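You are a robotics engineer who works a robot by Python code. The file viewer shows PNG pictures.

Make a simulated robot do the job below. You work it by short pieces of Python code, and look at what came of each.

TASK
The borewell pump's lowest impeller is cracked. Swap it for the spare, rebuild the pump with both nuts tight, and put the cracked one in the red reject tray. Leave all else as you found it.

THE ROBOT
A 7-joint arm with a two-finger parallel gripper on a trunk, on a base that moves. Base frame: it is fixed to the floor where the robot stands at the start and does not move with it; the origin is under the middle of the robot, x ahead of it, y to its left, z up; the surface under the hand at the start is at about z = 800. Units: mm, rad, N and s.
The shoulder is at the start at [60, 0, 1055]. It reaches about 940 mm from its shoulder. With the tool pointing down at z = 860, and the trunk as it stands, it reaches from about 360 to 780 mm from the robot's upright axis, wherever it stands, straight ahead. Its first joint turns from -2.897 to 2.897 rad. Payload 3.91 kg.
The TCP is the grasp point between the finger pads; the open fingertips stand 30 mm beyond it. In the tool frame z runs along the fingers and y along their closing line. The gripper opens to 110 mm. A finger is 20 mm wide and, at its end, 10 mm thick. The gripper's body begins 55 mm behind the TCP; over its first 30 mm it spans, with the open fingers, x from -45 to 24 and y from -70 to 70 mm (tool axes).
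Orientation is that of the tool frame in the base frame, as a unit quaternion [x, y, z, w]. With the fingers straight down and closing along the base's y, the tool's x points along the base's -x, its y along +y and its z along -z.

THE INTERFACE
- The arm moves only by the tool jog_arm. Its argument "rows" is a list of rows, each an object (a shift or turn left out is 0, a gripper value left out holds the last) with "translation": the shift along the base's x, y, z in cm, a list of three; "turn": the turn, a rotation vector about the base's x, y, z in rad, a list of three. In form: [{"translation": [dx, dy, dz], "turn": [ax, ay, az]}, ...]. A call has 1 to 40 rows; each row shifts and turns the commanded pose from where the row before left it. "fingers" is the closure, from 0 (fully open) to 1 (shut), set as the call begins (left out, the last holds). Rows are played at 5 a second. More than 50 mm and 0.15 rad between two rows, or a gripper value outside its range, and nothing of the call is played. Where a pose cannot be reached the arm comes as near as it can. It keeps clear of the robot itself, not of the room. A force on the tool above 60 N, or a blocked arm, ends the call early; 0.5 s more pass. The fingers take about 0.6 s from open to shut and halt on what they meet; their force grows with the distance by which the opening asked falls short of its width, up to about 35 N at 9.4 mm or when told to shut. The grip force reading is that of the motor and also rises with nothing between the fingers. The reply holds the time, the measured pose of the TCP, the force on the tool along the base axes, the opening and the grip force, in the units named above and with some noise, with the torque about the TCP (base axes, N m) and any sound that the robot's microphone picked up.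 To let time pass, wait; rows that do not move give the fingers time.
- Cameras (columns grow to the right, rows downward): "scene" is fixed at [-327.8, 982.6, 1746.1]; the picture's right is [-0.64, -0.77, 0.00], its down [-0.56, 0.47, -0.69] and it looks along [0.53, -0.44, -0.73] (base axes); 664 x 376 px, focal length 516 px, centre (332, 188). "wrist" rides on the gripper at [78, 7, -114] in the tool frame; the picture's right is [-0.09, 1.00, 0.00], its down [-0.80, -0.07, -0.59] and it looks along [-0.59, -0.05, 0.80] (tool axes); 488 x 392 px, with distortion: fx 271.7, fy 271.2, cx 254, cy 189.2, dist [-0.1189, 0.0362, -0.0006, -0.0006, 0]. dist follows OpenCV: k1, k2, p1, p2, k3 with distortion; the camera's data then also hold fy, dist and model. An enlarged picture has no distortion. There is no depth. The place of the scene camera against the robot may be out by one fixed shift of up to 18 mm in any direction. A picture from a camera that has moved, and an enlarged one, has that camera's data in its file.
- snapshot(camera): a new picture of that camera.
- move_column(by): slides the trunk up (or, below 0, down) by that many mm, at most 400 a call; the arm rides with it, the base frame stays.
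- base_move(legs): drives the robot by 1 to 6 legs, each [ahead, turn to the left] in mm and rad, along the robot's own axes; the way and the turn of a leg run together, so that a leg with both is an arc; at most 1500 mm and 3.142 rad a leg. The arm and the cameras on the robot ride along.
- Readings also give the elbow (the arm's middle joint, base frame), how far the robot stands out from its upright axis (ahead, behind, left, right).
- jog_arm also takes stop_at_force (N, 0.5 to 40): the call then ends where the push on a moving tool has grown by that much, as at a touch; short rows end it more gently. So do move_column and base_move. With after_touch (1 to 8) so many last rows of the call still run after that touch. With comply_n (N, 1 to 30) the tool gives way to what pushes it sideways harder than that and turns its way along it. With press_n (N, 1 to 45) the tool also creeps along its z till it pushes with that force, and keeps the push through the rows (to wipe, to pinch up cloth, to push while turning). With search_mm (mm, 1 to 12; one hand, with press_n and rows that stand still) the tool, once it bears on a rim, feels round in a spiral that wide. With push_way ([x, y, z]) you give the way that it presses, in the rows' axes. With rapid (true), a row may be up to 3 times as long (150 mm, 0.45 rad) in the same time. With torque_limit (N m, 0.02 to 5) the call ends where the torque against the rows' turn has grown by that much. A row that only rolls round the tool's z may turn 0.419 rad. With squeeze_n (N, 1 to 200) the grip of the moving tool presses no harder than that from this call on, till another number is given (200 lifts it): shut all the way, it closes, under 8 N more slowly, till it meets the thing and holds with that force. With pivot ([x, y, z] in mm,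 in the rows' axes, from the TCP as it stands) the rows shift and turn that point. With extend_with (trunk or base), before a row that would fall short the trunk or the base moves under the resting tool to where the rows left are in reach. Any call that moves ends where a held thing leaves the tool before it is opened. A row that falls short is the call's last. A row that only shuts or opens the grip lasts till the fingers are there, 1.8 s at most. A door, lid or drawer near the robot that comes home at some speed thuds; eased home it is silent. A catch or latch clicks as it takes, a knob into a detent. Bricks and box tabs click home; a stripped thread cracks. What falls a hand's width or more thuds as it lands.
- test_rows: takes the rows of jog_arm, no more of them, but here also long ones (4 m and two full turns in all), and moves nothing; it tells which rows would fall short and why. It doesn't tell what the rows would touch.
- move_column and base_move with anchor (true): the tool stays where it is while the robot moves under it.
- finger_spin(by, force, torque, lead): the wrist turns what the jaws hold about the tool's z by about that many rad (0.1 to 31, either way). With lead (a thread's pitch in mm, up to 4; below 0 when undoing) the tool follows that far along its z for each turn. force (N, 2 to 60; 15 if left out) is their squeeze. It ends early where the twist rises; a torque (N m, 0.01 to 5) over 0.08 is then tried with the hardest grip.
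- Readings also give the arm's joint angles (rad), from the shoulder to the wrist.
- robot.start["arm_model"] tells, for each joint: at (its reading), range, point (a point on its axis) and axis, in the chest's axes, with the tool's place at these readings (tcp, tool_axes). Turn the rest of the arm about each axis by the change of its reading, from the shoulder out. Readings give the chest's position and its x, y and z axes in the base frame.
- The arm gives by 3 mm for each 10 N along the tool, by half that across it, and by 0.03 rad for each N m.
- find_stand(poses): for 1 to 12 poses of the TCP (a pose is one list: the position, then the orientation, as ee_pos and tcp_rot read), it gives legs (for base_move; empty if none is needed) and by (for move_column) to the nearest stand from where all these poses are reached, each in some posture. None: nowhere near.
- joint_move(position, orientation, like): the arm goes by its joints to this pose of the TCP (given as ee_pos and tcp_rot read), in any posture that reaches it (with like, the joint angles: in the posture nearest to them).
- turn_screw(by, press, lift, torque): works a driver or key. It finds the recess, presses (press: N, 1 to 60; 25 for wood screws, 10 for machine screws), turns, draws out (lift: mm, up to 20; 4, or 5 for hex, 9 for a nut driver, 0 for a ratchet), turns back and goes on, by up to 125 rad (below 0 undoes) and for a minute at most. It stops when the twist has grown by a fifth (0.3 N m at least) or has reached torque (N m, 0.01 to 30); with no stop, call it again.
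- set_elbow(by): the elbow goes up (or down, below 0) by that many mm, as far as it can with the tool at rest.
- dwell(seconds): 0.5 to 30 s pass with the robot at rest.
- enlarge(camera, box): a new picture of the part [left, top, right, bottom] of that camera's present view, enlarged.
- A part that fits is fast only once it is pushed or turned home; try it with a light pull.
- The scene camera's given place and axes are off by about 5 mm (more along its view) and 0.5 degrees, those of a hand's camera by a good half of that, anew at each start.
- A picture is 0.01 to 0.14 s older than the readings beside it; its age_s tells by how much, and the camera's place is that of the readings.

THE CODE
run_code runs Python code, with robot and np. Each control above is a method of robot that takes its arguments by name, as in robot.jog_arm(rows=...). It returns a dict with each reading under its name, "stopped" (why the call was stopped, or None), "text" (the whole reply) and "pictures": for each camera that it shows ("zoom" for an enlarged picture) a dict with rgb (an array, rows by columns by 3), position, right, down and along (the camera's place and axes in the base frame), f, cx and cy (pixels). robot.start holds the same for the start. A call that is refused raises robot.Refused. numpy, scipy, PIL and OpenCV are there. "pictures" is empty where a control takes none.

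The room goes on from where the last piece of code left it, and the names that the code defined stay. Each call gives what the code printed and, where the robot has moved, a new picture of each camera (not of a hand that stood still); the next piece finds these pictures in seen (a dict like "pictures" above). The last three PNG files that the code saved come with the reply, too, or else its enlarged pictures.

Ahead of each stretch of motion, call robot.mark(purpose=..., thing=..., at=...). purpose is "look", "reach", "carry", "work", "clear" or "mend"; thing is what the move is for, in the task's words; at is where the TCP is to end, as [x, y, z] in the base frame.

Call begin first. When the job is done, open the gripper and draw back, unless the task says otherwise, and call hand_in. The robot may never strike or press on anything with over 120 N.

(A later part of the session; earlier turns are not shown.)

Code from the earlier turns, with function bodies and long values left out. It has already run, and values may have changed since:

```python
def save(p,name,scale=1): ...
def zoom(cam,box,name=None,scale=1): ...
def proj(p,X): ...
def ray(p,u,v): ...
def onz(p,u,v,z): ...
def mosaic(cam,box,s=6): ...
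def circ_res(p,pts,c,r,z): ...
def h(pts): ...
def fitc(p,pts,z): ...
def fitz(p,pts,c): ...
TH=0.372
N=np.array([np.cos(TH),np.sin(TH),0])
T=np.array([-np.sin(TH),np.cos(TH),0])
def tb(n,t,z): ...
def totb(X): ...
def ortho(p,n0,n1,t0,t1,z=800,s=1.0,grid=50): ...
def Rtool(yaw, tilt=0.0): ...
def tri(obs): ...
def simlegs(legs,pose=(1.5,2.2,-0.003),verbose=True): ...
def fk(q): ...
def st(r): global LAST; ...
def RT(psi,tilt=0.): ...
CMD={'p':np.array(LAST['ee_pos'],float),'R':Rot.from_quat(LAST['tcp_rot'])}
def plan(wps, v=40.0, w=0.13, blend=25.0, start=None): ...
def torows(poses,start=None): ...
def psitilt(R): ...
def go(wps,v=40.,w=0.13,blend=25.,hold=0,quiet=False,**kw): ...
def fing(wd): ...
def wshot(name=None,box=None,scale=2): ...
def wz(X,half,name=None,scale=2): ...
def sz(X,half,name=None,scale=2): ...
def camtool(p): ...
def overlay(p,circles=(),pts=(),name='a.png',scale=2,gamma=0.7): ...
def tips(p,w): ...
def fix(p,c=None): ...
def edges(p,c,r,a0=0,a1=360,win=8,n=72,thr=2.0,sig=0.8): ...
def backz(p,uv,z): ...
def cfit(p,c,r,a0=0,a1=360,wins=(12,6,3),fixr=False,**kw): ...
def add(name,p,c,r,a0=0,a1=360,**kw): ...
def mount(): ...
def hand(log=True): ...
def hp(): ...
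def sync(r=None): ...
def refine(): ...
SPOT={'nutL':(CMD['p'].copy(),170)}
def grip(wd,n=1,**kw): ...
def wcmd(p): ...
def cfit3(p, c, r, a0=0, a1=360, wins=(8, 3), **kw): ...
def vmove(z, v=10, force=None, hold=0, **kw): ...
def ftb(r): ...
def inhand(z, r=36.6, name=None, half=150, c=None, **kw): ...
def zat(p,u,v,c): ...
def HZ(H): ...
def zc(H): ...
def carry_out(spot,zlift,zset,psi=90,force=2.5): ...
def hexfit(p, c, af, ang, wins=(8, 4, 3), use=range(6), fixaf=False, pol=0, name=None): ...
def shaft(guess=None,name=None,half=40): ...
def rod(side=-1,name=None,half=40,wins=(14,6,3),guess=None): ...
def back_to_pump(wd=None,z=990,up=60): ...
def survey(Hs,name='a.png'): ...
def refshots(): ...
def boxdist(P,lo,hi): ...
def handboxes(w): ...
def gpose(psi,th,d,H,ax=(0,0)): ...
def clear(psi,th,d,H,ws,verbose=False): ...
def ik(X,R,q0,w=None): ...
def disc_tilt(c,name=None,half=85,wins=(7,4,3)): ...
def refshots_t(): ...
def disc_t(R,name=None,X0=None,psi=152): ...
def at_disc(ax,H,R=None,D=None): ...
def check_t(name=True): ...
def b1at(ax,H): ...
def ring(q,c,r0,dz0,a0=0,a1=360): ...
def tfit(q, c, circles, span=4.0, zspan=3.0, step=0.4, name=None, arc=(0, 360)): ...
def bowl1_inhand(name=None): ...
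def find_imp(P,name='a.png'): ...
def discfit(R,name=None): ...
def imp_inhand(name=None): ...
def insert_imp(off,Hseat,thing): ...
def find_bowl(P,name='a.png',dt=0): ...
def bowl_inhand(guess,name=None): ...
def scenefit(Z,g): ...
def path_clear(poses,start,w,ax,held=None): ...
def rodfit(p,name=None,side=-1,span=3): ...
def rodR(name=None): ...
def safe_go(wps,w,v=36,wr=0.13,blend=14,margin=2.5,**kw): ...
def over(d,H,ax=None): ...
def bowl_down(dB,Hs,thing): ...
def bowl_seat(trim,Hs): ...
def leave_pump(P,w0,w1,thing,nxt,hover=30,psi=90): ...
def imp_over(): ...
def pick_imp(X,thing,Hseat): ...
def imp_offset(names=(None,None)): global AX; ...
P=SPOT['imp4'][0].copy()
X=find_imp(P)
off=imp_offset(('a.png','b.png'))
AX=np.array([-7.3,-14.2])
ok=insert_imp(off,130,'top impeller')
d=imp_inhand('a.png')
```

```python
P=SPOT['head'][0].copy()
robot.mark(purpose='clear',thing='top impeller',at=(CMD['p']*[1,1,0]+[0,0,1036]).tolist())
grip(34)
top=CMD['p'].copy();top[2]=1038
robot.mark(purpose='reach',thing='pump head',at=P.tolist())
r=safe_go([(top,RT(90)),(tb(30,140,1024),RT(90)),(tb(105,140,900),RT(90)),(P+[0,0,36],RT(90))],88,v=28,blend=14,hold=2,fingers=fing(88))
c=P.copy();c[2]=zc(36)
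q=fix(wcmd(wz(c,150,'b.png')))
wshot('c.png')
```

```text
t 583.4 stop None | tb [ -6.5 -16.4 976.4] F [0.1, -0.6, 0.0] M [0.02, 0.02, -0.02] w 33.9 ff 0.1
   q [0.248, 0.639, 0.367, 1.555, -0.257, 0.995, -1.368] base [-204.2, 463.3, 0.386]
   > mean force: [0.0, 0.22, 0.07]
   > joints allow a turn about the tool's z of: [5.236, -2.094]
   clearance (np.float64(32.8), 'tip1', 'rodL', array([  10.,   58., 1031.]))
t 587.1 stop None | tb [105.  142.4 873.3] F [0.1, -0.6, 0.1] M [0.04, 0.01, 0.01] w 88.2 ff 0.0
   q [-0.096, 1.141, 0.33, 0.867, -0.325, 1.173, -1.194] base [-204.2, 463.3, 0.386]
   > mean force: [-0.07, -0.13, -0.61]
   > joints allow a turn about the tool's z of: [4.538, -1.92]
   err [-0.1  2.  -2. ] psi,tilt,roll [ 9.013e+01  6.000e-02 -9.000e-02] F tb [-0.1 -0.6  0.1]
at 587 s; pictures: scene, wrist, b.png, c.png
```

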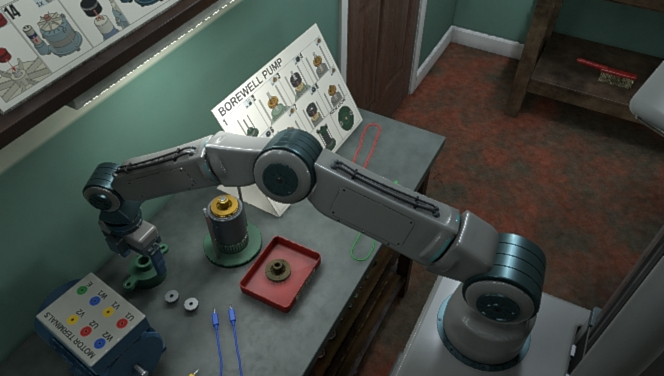

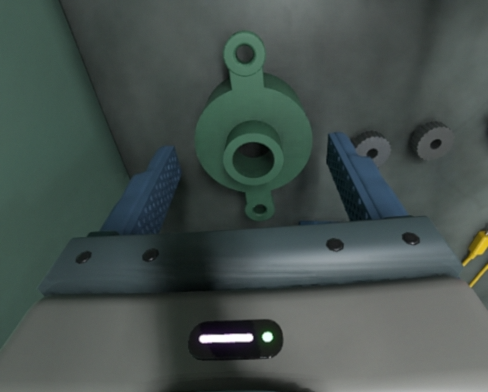

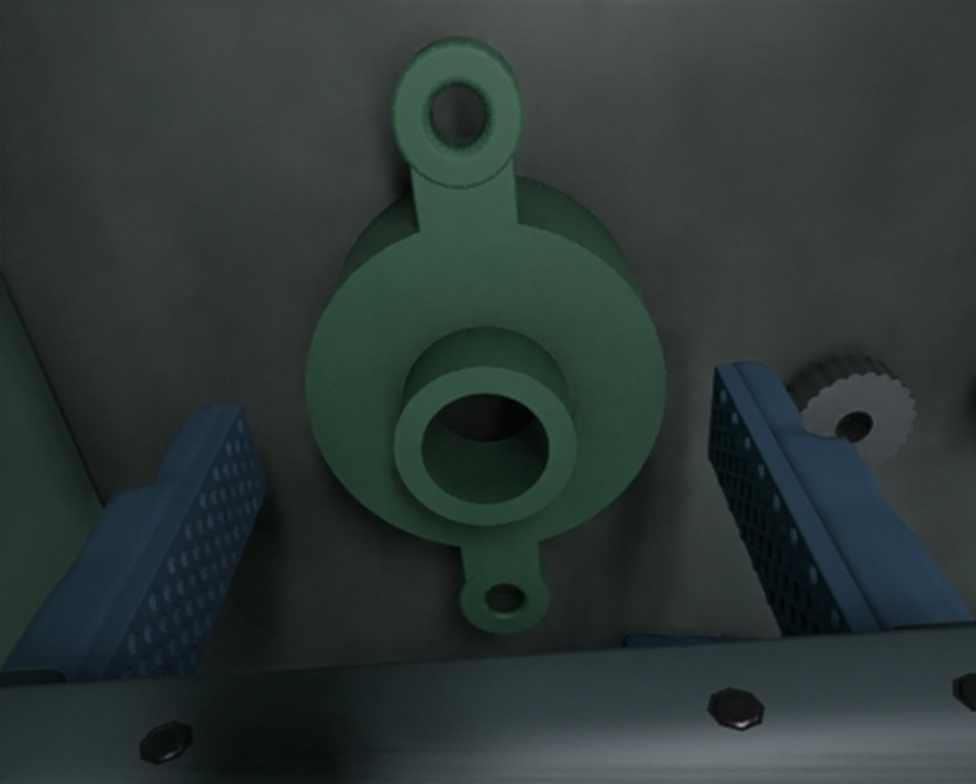

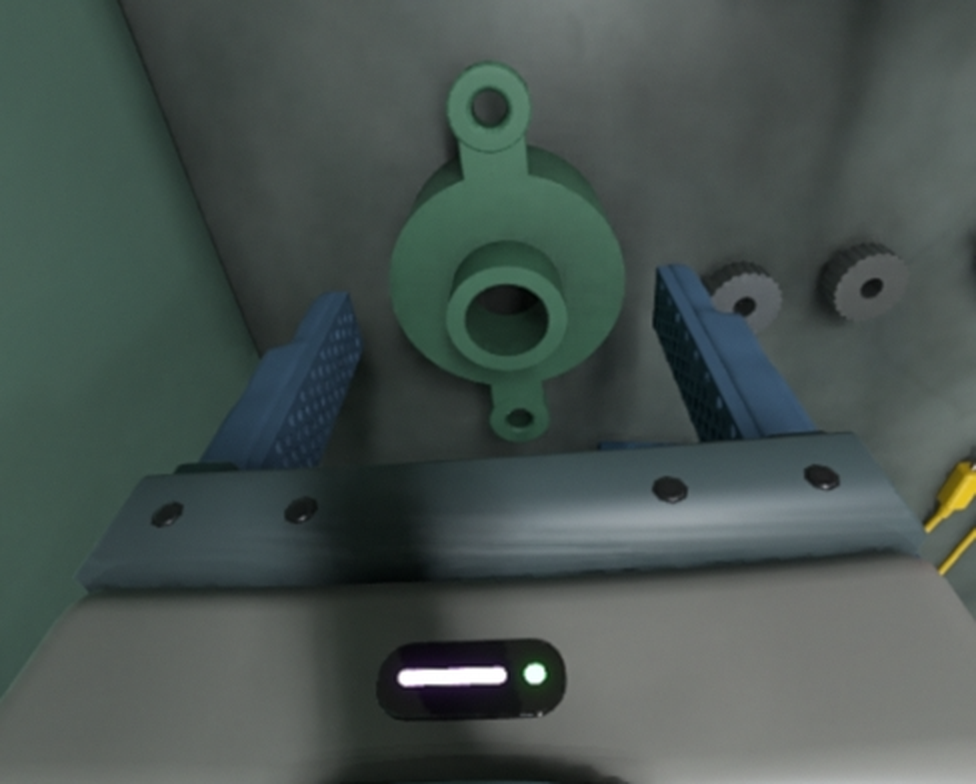

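```python
def head_fit(c,name=None,half=130):
    q=fix(wcmd(wz(c,half)))
    X,g=tfit(q,c,[(36.5,0),(17,18),(12,18)],span=3,zspan=3)
    out=[]
    for r_,dz in[(36.5,0),(17,18),(12,18)]:
        cc,rr,uv,gg=cfit(q,X+[0,0,dz],r_,wins=(4,3));print('   circle',r_,totb(cc).round(2),round(rr,2),gg)
    if name: overlay(q,[(X,36.5),(X+[0,0,18],17),(X+[0,0,18],12)],[X],name)
    print('   head',totb(X).round(2),g,'from TCP',(totb(X)-totb(CMD['p'])).round(2));return X
Xh=head_fit(c,'a.png')
def ear(Xh,side,name=None):
    c=Xh+53*side*T;q=fix(wcmd(wz(c,42)))
    res=[]
    for r_,a0,a1 in[(11,0,360),(6.2,0,360)]:
        cc,rr,uv,gg=cfit(q,c,r_,wins=(12,5,3));print('   ear',side,r_,(totb(cc)-totb(Xh)).round(2),round(rr,2),gg);res.append((cc,rr))
    if name: overlay(q,res,[c],name)
    return res
ear(Xh,-1,'b.png');ear(Xh,1,'c.png')
```

```text
circle 36.5 [104.29 138.1  838.66] 36.51 (62, 63)
   circle 17 [104.34 138.23 856.66] 17.0 (72, 72)
   circle 12 [104.34 138.26 856.66] 11.91 (72, 72)
   head [104.32 138.19 838.66] (206, 208) from TCP [ -0.85  -2.17 -36.63]
   ear -1 11 [  0.   -52.77   0.  ] 10.7 (57, 57)
   ear -1 6.2 [ -0.14 -52.86   0.  ] 5.83 (67, 67)
   ear 1 11 [-0.09 52.73  0.  ] 10.97 (57, 58)
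   ear 1 6.2 [-0.13 51.94  0.  ] 4.66 (69, 69)
at 587 s; pictures: a.png, b.png, c.png
```

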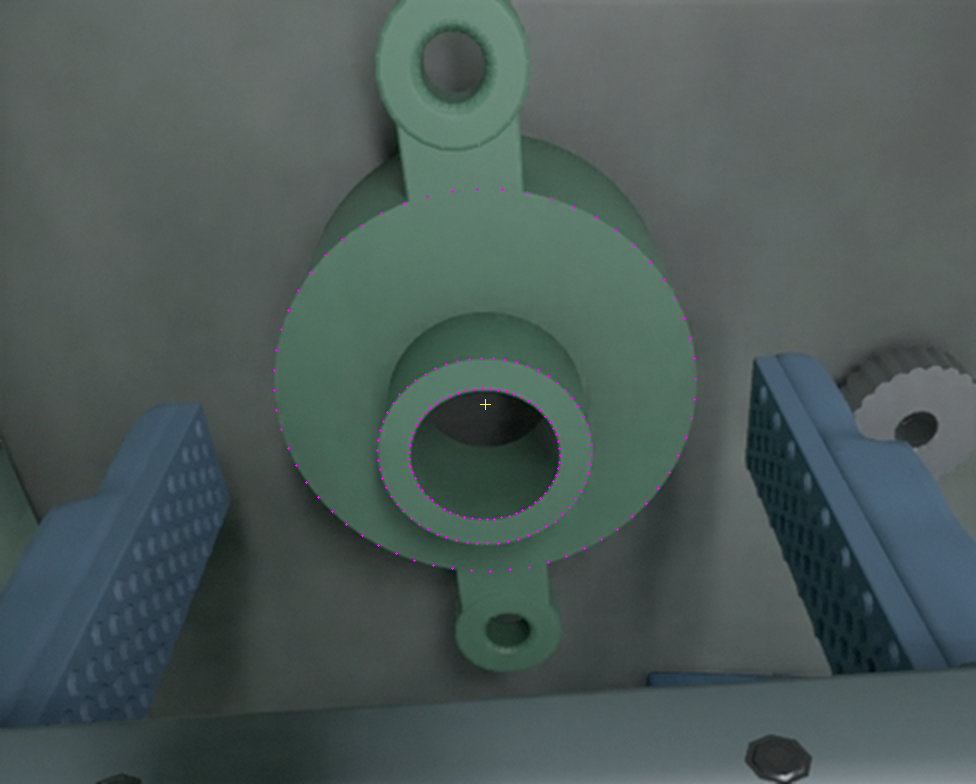

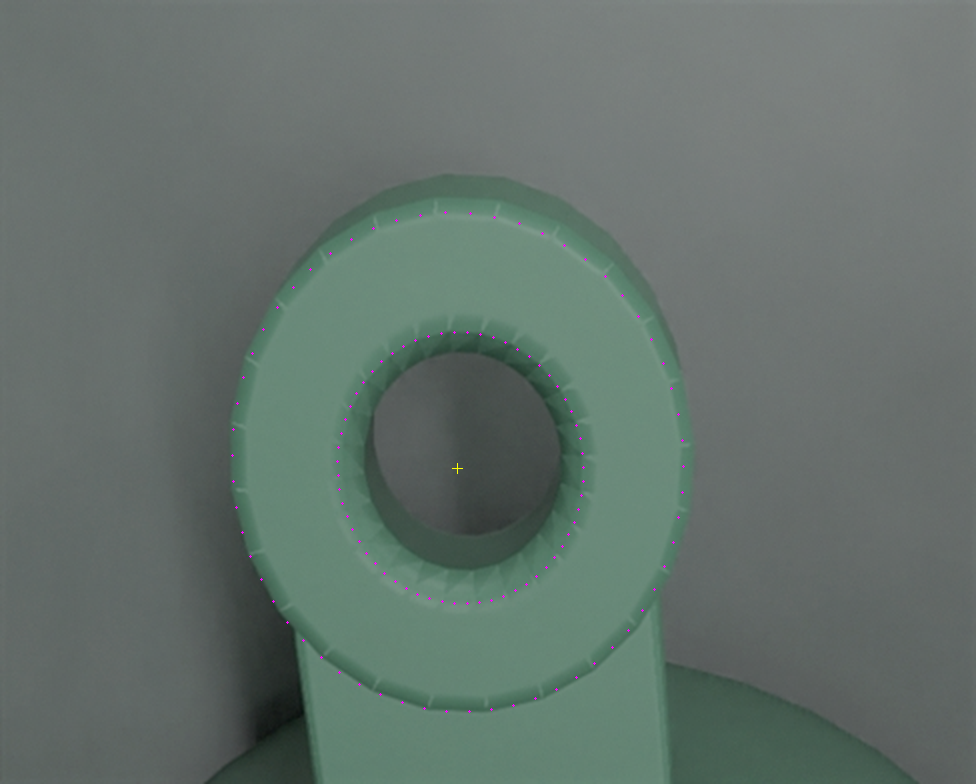

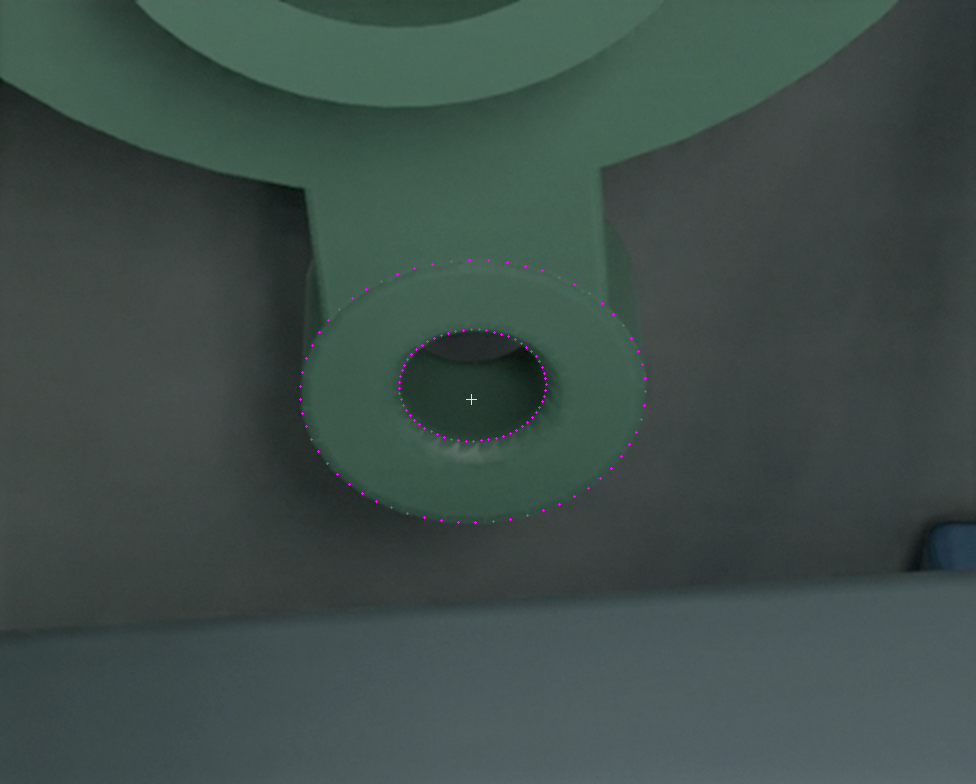

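```python
r=go([(Xh+[0,0,1.6]-0.2*N,RT(90))],v=8,stop_at_force=8)
assert not r['stopped']
robot.mark(purpose='carry',thing='pump head',at=tb(AX[0],AX[1],969).tolist())
r=grip(0,4)
r=vmove(CMD['p'][2]+24,v=3)
assert not r['stopped']
Xh=head_fit(CMD['p']+[0,0,-2],'a.png',150);dH=Xh-CMD['p']
assert abs(dH[2]+2)<3 and np.hypot(*dH[:2])<3
ear(Xh,-1,'b.png')
```

```text
t 589.1 stop None | tb [105.5 139.1 839.1] F [-0.2, 0.4, 0.0] M [0.02, 0.01, 0.02] w 88.2 ff 0.1
   q [-0.094, 1.183, 0.321, 0.885, -0.332, 1.114, -1.19] base [-204.2, 463.3, 0.386]
   > joints allow a turn about the tool's z of: [4.538, -1.92]
   err [ 1.3  0.9 -1.2] psi,tilt,roll [ 9.013e+01  6.000e-02 -9.000e-02] F tb [-0.   0.4  0. ]
t 590.2 stop None | tb [105.5 138.9 839.3] F [0.0, -2.9, 1.0] M [0.13, 0.1, -0.02] w 72.9 ff 34.8
   q [-0.094, 1.183, 0.321, 0.883, -0.332, 1.115, -1.19] base [-204.2, 463.3, 0.386]
   > mean force: [-0.24, -0.43, 0.62]
   > joints allow a turn about the tool's z of: [4.538, -1.92]
t 592.4 stop None | tb [105.4 139.2 863.5] F [-0.4, 0.2, -5.0] M [-0.03, 0.01, 0.01] w 72.9 ff 35.7
   q [-0.093, 1.148, 0.325, 0.883, -0.325, 1.148, -1.194] base [-204.2, 463.3, 0.386]
   > joints allow a turn about the tool's z of: [4.538, -1.92]
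   cmd [104.12 138.19 864.26] F tb [-0.3  0.3 -5. ]
   circle 36.5 [104.54 138.99 862.32] 36.53 (55, 62)
   circle 17 [104.58 139.15 880.32] 17.0 (63, 69)
   circle 12 [104.61 139.18 880.32] 11.92 (72, 72)
   head [104.58 139.11 862.32] (188, 203) from TCP [ 0.45  0.91 -1.94]
   ear -1 11 [ -0.22 -53.13   0.  ] 11.0 (63, 63)
   ear -1 6.2 [ -0.07 -52.75   0.  ] 5.95 (53, 53)
at 592 s; pictures: scene, wrist, a.png, b.png
```

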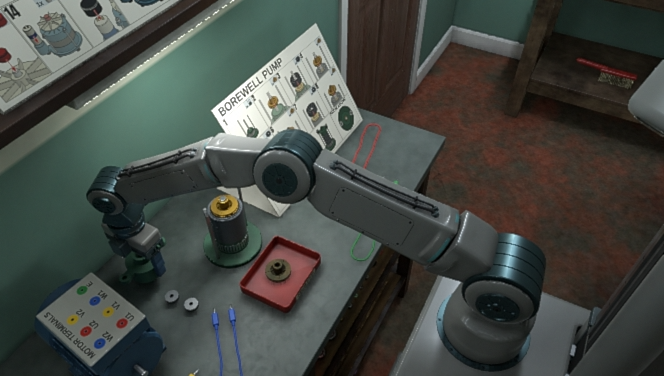

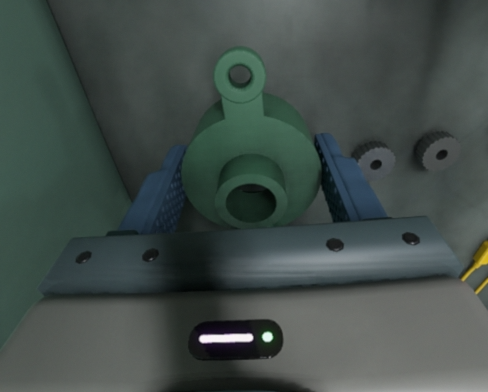

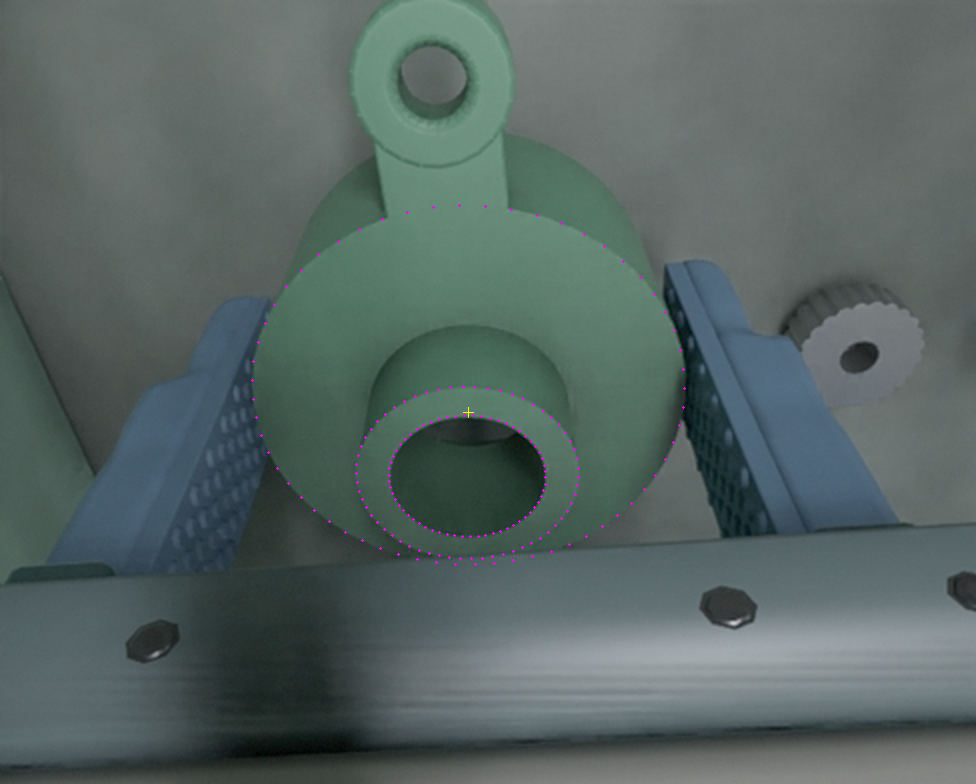

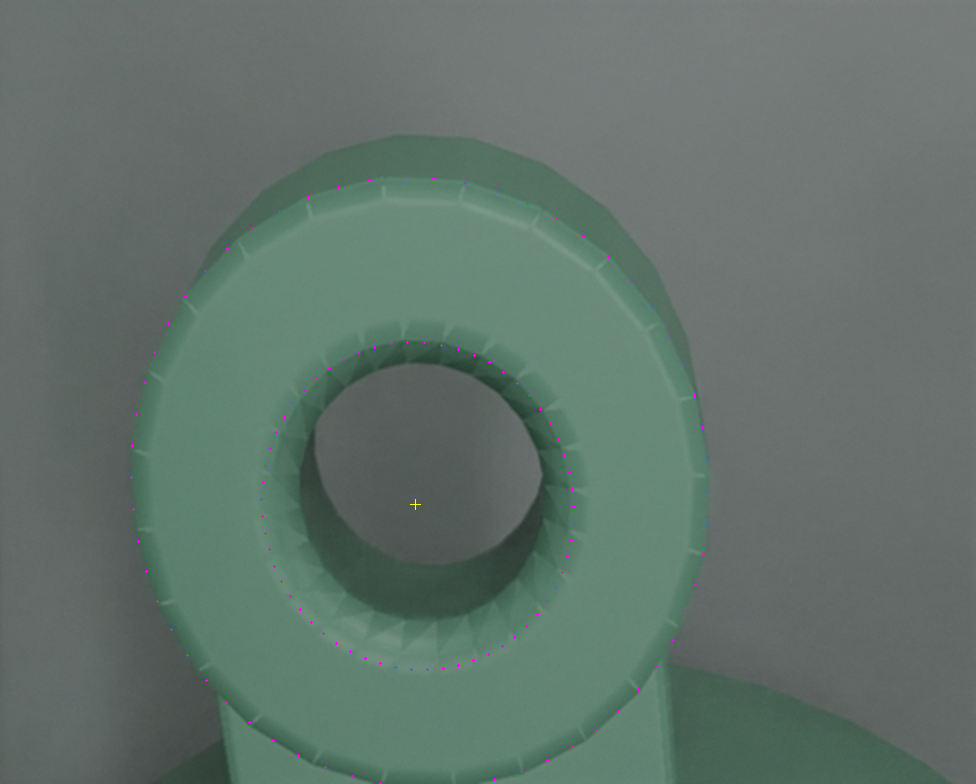

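```python
AX=np.array([-7.2,-14.6])
a=over(dH,235);b=over(dH,194.5)
print(totb(a),totb(b))
r=safe_go([(tb(104,139,892),RT(90)),(tb(14,132,1031),RT(90)),(a,RT(90)),(b,RT(90))],73,v=22,blend=16,hold=3)
assert not r['stopped']
Xh=head_fit(CMD['p']+dH,'a.png',150);dH=Xh-CMD['p']
res=ear(Xh,-1,'b.png')
```

```text
[  -7.65391092  -15.51434126 1038.33857919] [ -7.65391092 -15.51434126 997.83857919]
   clearance (np.float64(31.1), 'tip-1', 'shaft', array([ -8., -16., 998.]))
t 596.9 stop None | tb [ -8.2 -13.1 997.4] F [0.3, 0.4, -5.5] M [0.0, -0.02, 0.03] w 72.9 ff 35.3
   q [0.237, 0.609, 0.356, 1.529, -0.232, 1.044, -1.384] base [-204.2, 463.3, 0.386]
   > mean force: [-0.09, 0.26, -5.88]
   > joints allow a turn about the tool's z of: [5.236, -2.094]
   err [-0.6  2.4 -0.4] psi,tilt,roll [ 9.013e+01  6.000e-02 -9.000e-02] F tb [ 0.4  0.3 -5.5]
   circle 36.5 [ -7.25 -14.72 995.89] 36.52 (57, 62)
   circle 17 [  -7.19  -14.6  1013.89] 16.99 (63, 69)
   circle 12 [  -7.2   -14.54 1013.89] 11.93 (72, 72)
   head [ -7.22 -14.61 995.89] (189, 202) from TCP [ 0.44  0.9  -1.95]
   ear -1 11 [ -0.19 -53.12   0.  ] 11.0 (71, 71)
   ear -1 6.2 [ -0.15 -52.94   0.  ] 5.78 (62, 62)
at 597 s; pictures: scene, wrist, a.png, b.png
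```

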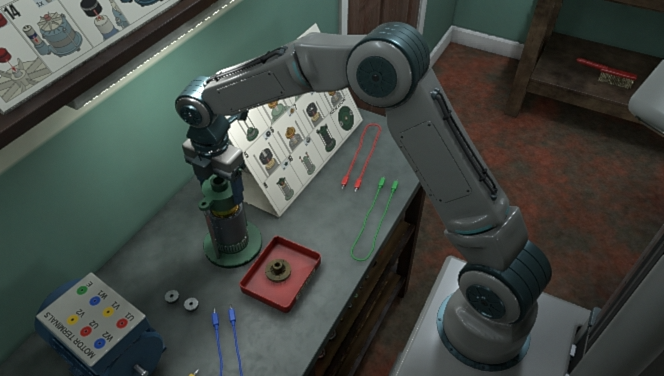

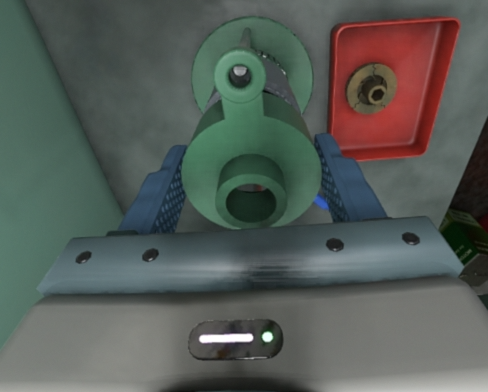

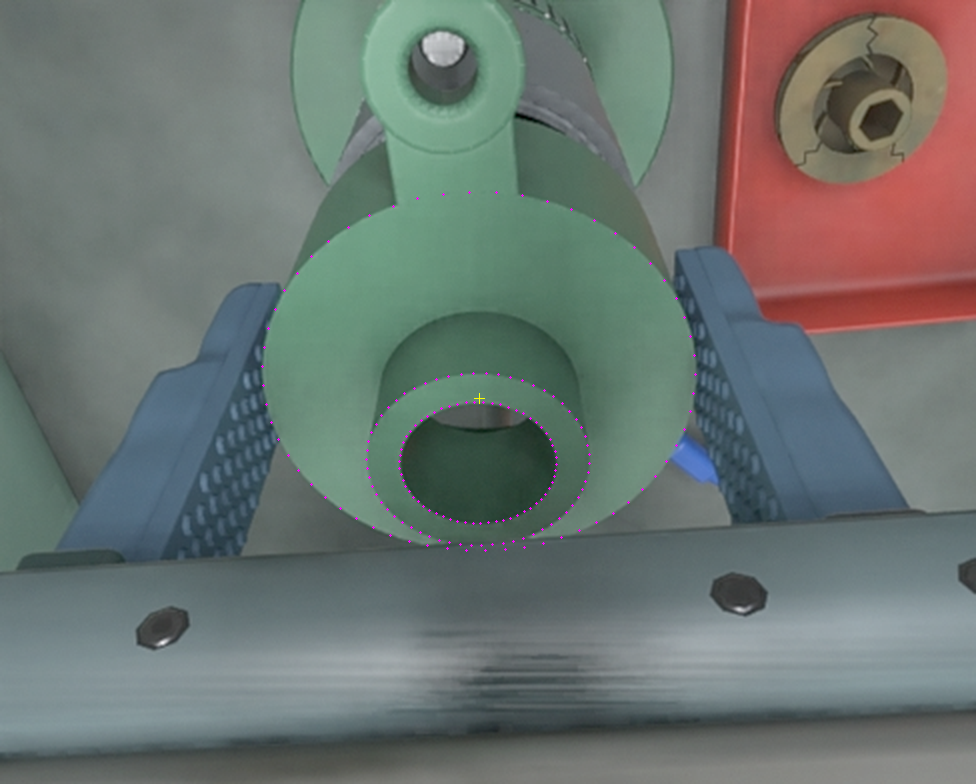

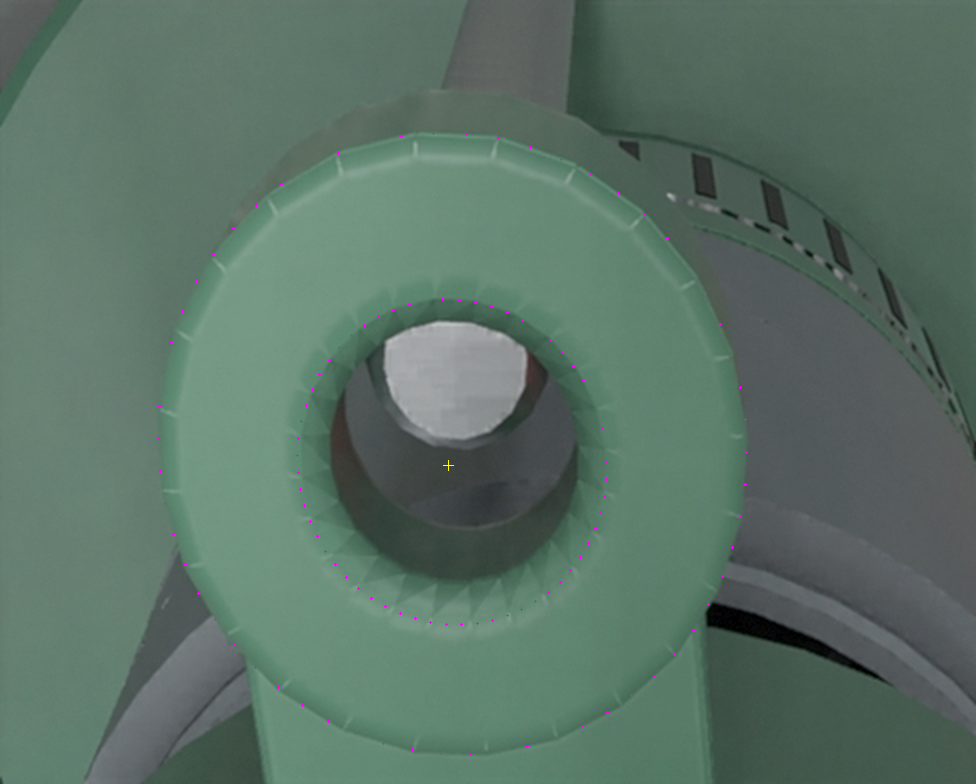

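```python
c=tb(-7.1,-68,zc(179));q=fix(wcmd(wz(c,42)))
print('TH',np.degrees(TH))
cc,rr,uv,gg=cfit(q,c,2.95,0,180,wins=(10,5,3));print(totb(cc),rr,gg)
cc2,rr2,uv,gg=cfit(q,cc,2.95,0,180,wins=(3,3),fixr=True);print(totb(cc2),rr2,gg)
overlay(q,[(cc,rr)],[cc],'a.png')
# pump foot
q=fix(wcmd(wz(tb(-7,-14,zc(10))-20*T,90,'b.png')))
sz(tb(-13,-19,965),55,'c.png')
```

```text
TH 21.314029978866625
[ -6.83286972 -67.90637022 980.4       ] 2.973093972044541 (72, 72)
[ -6.83175913 -67.87635698 980.4       ] 2.95 (72, 72)
at 597 s; pictures: a.png, b.png, c.png
```

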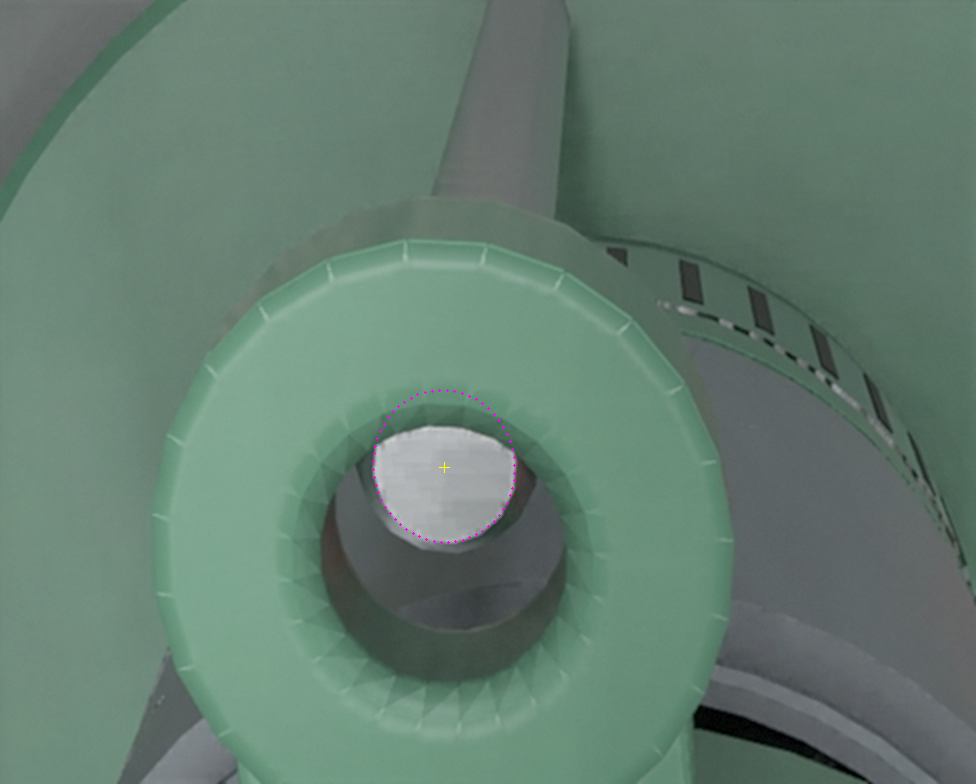

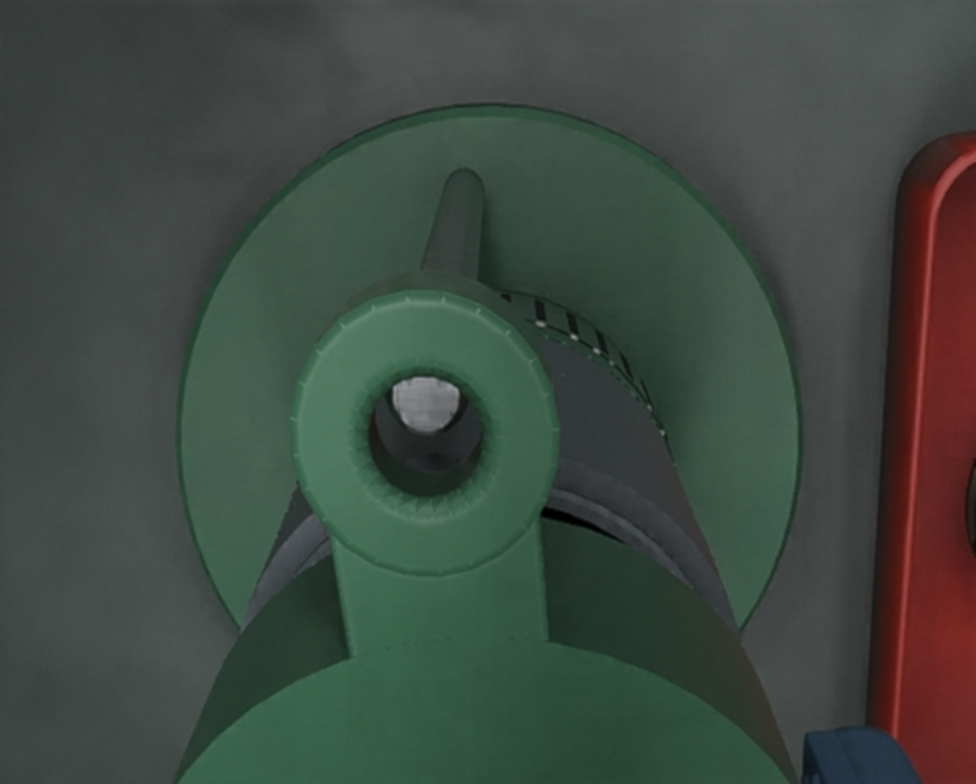

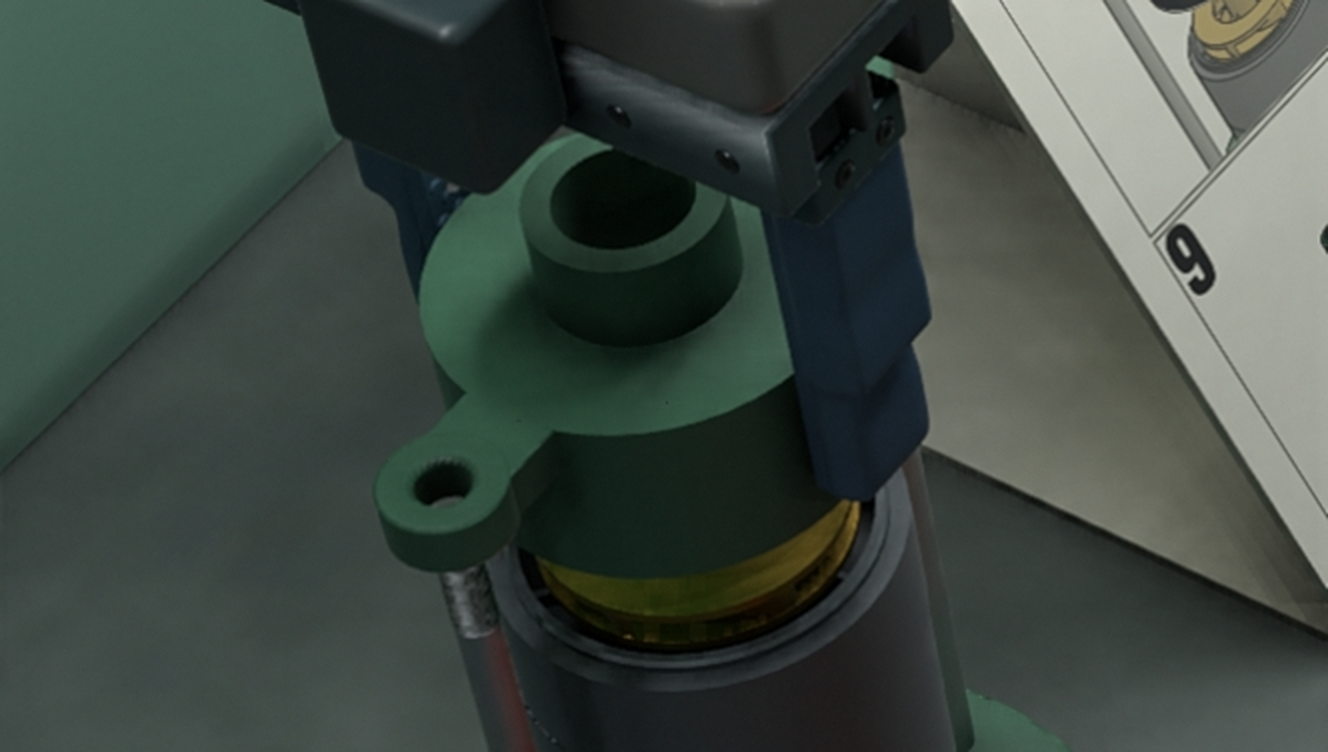

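```python
z0=CMD['p'][2];keep=CMD['p'].copy()
robot.mark(purpose='work',thing='pump head onto the tie rods',at=(keep-[0,0,28.5]).tolist())
r=go([(keep-[0,0,3],RT(90.35)),(keep-[0,0,22.5],RT(90.35))],v=2,blend=1,stop_at_force=5)
print('went',z0-CMD['p'][2])
Xh=head_fit(CMD['p']+dH,None,150)
res=ear(Xh,-1,'b.png')
sz(tb(-13,-19,950),55,'c.png')
```

```text
t 599.8 stop None | tb [ -6.  -14.2 974.3] F [-3.1, 0.4, -5.0] M [-0.04, -0.02, -0.05] w 72.9 ff 35.1
   q [0.234, 0.641, 0.349, 1.546, -0.246, 0.997, -1.381] base [-204.2, 463.3, 0.386]
   > joints allow a turn about the tool's z of: [5.236, -2.094]
   err [ 1.7  1.3 -1. ] psi,tilt,roll [90.54  0.   -0.  ] F tb [-2.7  1.5 -5. ]
went 22.5
   circle 36.5 [ -7.28 -14.7  973.37] 36.53 (56, 59)
   circle 17 [ -7.23 -14.6  991.37] 16.98 (61, 68)
   circle 12 [ -7.21 -14.53 991.37] 11.93 (72, 72)
   head [ -7.24 -14.6  973.37] (184, 198) from TCP [ 0.41  0.91 -1.96]
   ear -1 11 [  0.14 -53.14   0.  ] 11.01 (68, 68)
   ear -1 6.2 [  0.16 -53.08   0.  ] 5.69 (71, 71)
at 600 s; pictures: scene, wrist, b.png, c.png
```

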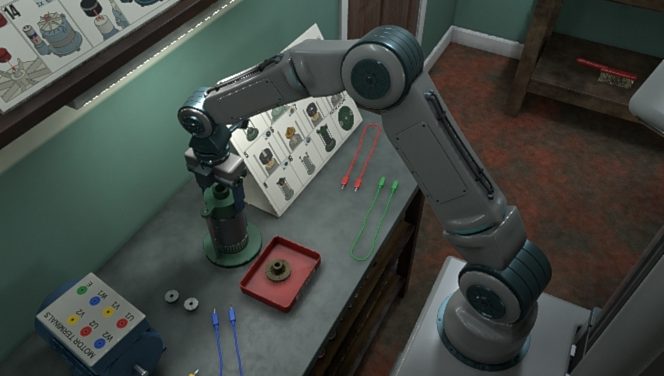

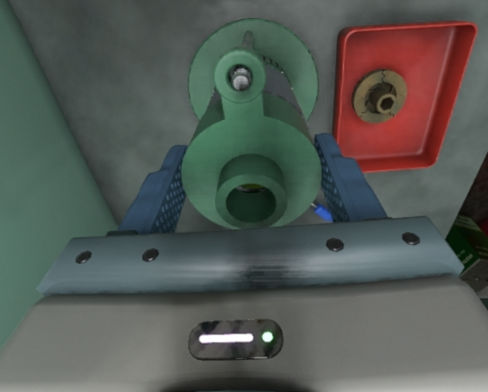

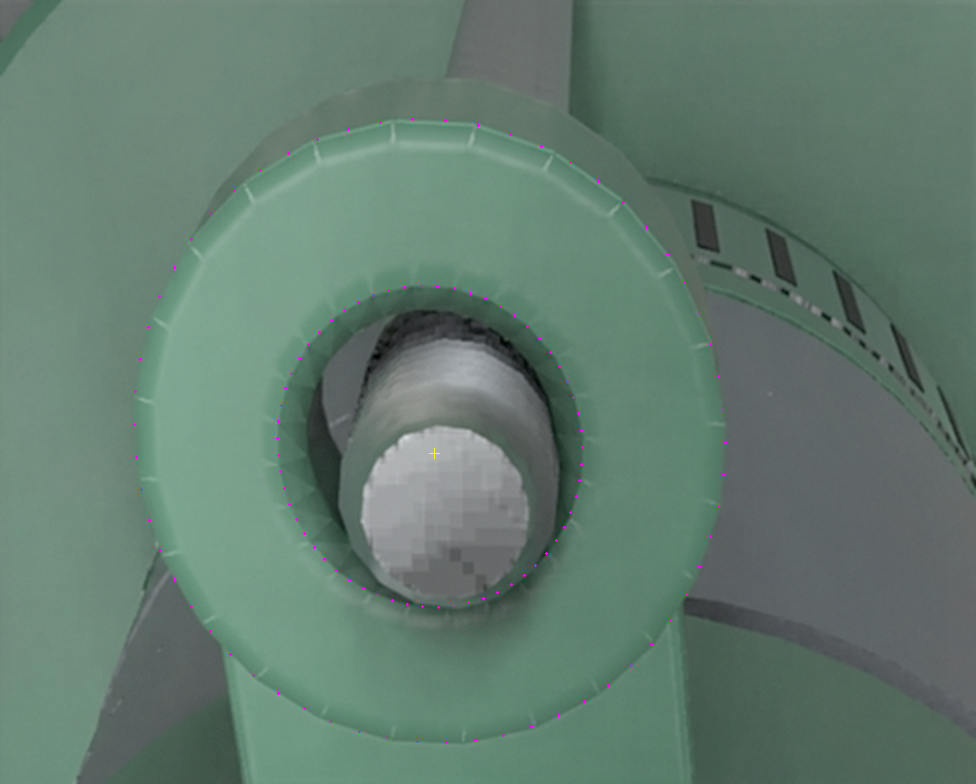

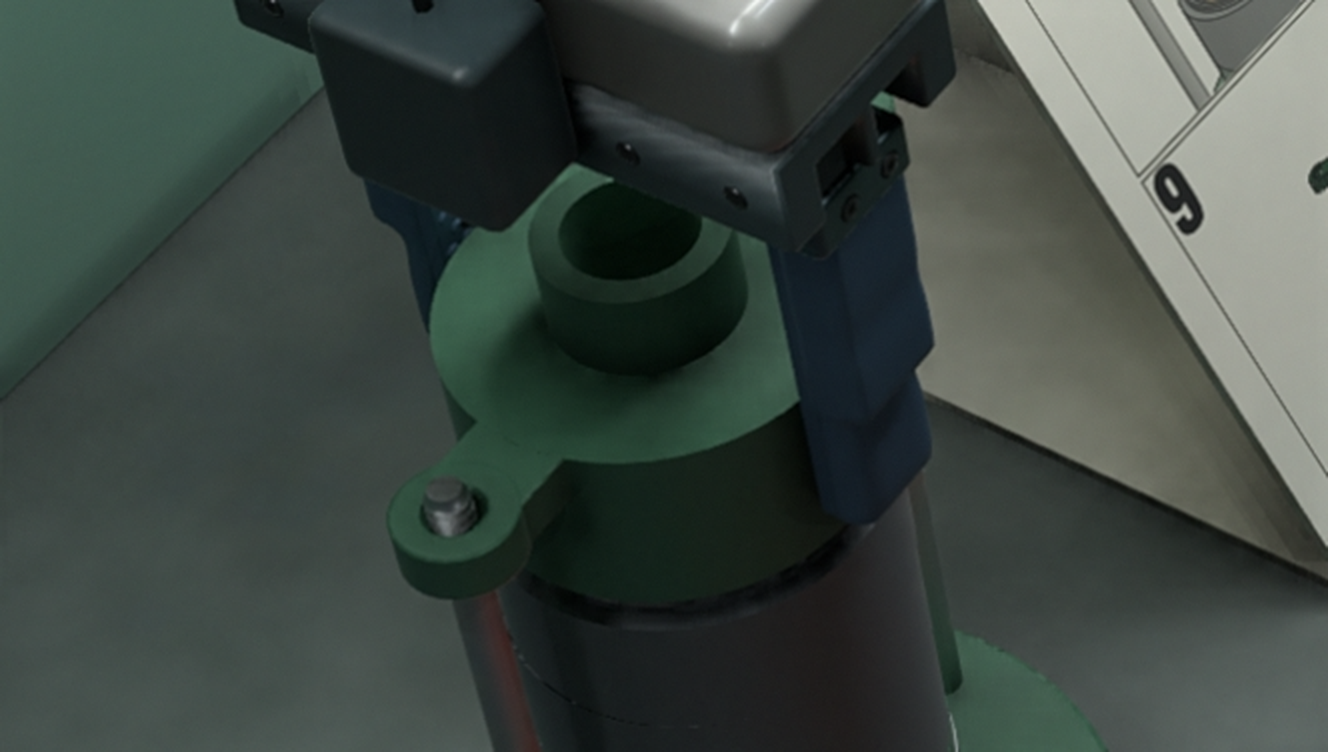

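```python
z1=CMD['p'][2];keep=CMD['p']-1.2*N+0.2*T
r=go([(keep-[0,0,0.8],None),(keep-[0,0,12],None)],v=1.3,blend=0.4,stop_at_force=9)
print('went',z1-CMD['p'][2])
Xh=head_fit(CMD['p']+dH,None,150);print('head top H',Xh[2]-801.4)
res=ear(Xh,-1,'b.png')
sz(tb(-13,-19,950),55,'c.png')
```

```text
t 602.4 stop stopped in row 10: the force on the tool changed by as much as was asked; the commanded pose now lies on the row's line, as far along as the tool got | tb [ -7.6 -13.5 968.9] F [-0.1, -0.1, -5.3] M [0.03, 0.0, -0.03] w 72.9 ff 34.7
   q [0.232, 0.646, 0.347, 1.557, -0.25, 0.983, -1.379] base [-204.2, 463.3, 0.386]
   > joints allow a turn about the tool's z of: [5.236, -2.094]
   > stopped in row 10: the force on the tool changed by as much as was asked; the commanded pose now lies on the row's line, as far along as the tool got
   err [-0.3 -0.2 -0.1] psi,tilt,roll [90.61  0.   -0.  ] F tb [-0.1 -0.1 -5.3]
went 6.31891285669019
   circle 36.5 [ -6.89 -12.58 967.07] 36.52 (57, 59)
   circle 17 [ -6.85 -12.48 985.07] 16.98 (59, 67)
   circle 12 [ -6.84 -12.39 985.07] 11.93 (71, 71)
   head [ -6.86 -12.48 967.07] (184, 197) from TCP [ 0.45  0.91 -1.95]
head top H 165.67206489941873
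   ear -1 11 [  0.38 -53.11   0.  ] 11.01 (69, 69)
   ear -1 6.2 [  0.41 -53.01   0.  ] 5.72 (62, 62)
at 602 s; pictures: scene, wrist, b.png, c.png
```

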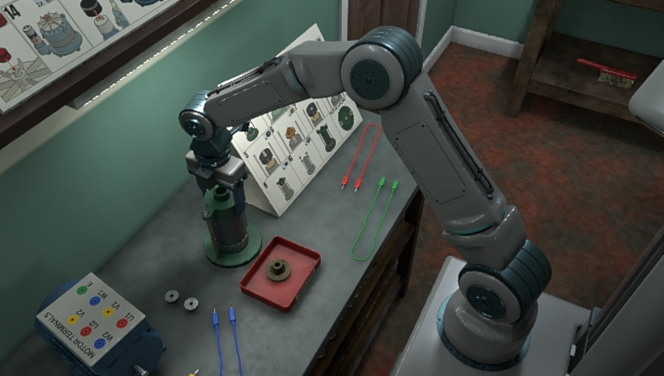

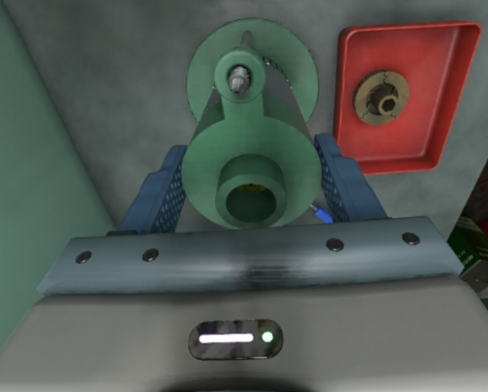

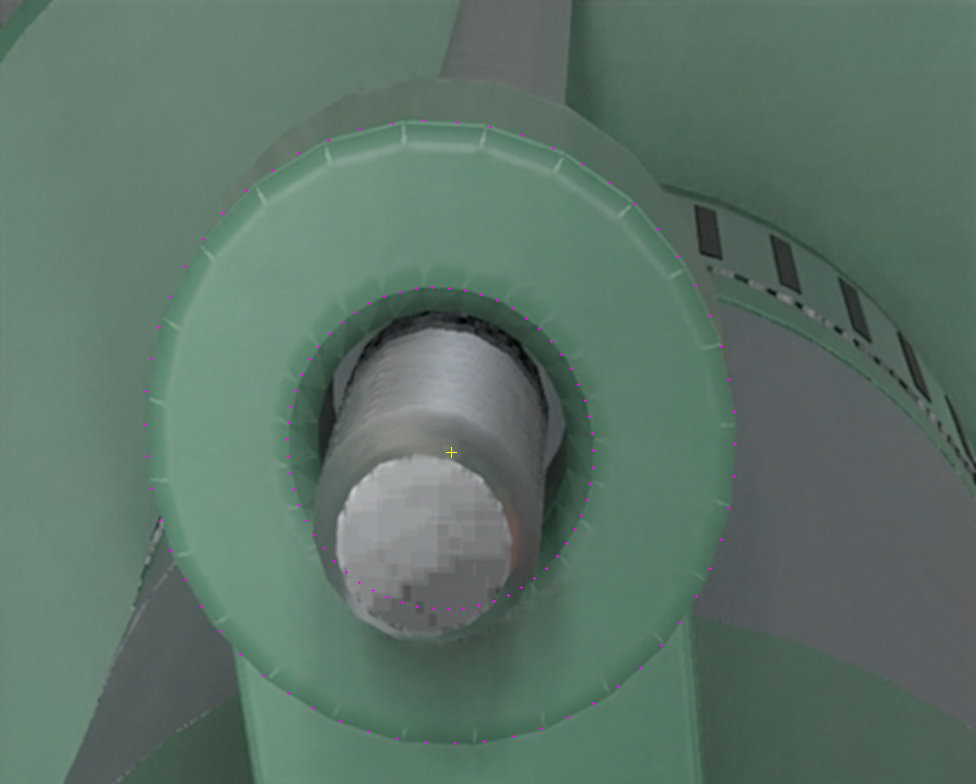

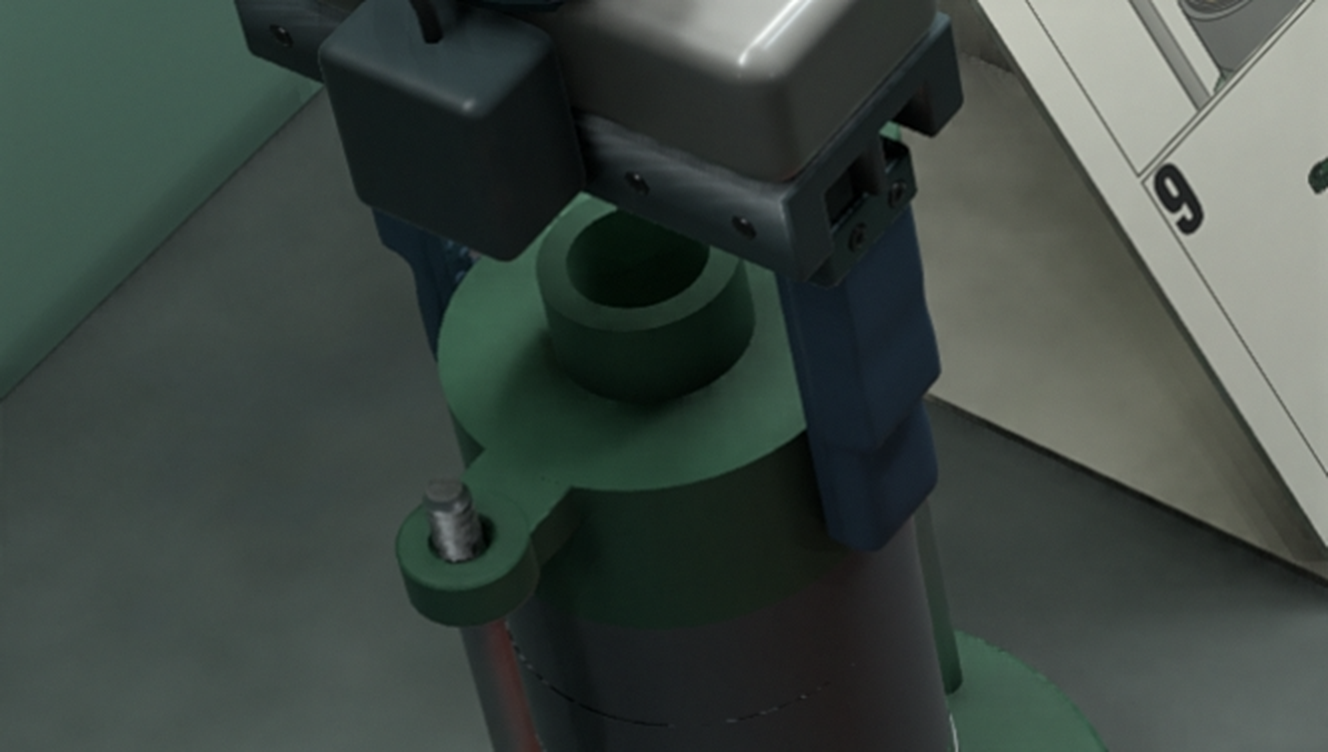

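```python
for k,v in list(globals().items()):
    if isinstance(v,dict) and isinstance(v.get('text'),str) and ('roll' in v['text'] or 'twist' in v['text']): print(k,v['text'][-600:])
AX=totb(Xh)[:2].copy()
P=SPOT['nutL'][0].copy();pn=totb(P)
robot.mark(purpose='clear',thing='pump head',at=(CMD['p']*[1,1,0]+[0,0,1025]).tolist())
grip(84)
top=CMD['p'].copy();top[2]=1022
r=go([(top,RT(90.35))],v=26)
robot.mark(purpose='reach',thing='left nut',at=P.tolist())
r=safe_go([(tb(AX[0]+2,AX[1]+25,1038),RT(100)),(tb(8,135,1026),RT(150)),(tb(pn[0],pn[1],950),RT(170)),(P+[0,0,30],RT(170))],84,v=30,blend=16,hold=2,fingers=fing(44))
c=P.copy();c[2]=zc(15)
q=fix(wcmd(wz(c,50,'a.png')))
wshot('b.png')
```

```text
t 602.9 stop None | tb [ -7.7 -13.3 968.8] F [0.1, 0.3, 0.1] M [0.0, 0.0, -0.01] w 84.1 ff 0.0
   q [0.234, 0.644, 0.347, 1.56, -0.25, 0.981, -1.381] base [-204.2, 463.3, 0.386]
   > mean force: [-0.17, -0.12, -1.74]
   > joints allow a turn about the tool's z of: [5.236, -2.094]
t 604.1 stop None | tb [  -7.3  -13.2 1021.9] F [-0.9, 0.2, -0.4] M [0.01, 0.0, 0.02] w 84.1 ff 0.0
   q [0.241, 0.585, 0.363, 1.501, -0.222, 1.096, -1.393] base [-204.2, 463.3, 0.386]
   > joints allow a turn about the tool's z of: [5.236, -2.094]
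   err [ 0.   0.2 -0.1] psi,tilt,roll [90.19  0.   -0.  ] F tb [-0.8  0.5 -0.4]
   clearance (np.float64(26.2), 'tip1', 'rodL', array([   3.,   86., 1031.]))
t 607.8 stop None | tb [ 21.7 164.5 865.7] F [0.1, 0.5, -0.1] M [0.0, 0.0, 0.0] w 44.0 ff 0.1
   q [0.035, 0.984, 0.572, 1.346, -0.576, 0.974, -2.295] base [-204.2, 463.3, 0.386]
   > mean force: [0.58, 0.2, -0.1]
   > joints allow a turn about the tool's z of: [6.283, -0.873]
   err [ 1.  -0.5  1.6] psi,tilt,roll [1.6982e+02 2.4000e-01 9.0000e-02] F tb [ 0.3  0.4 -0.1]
at 608 s; pictures: scene, wrist, a.png, b.png
```

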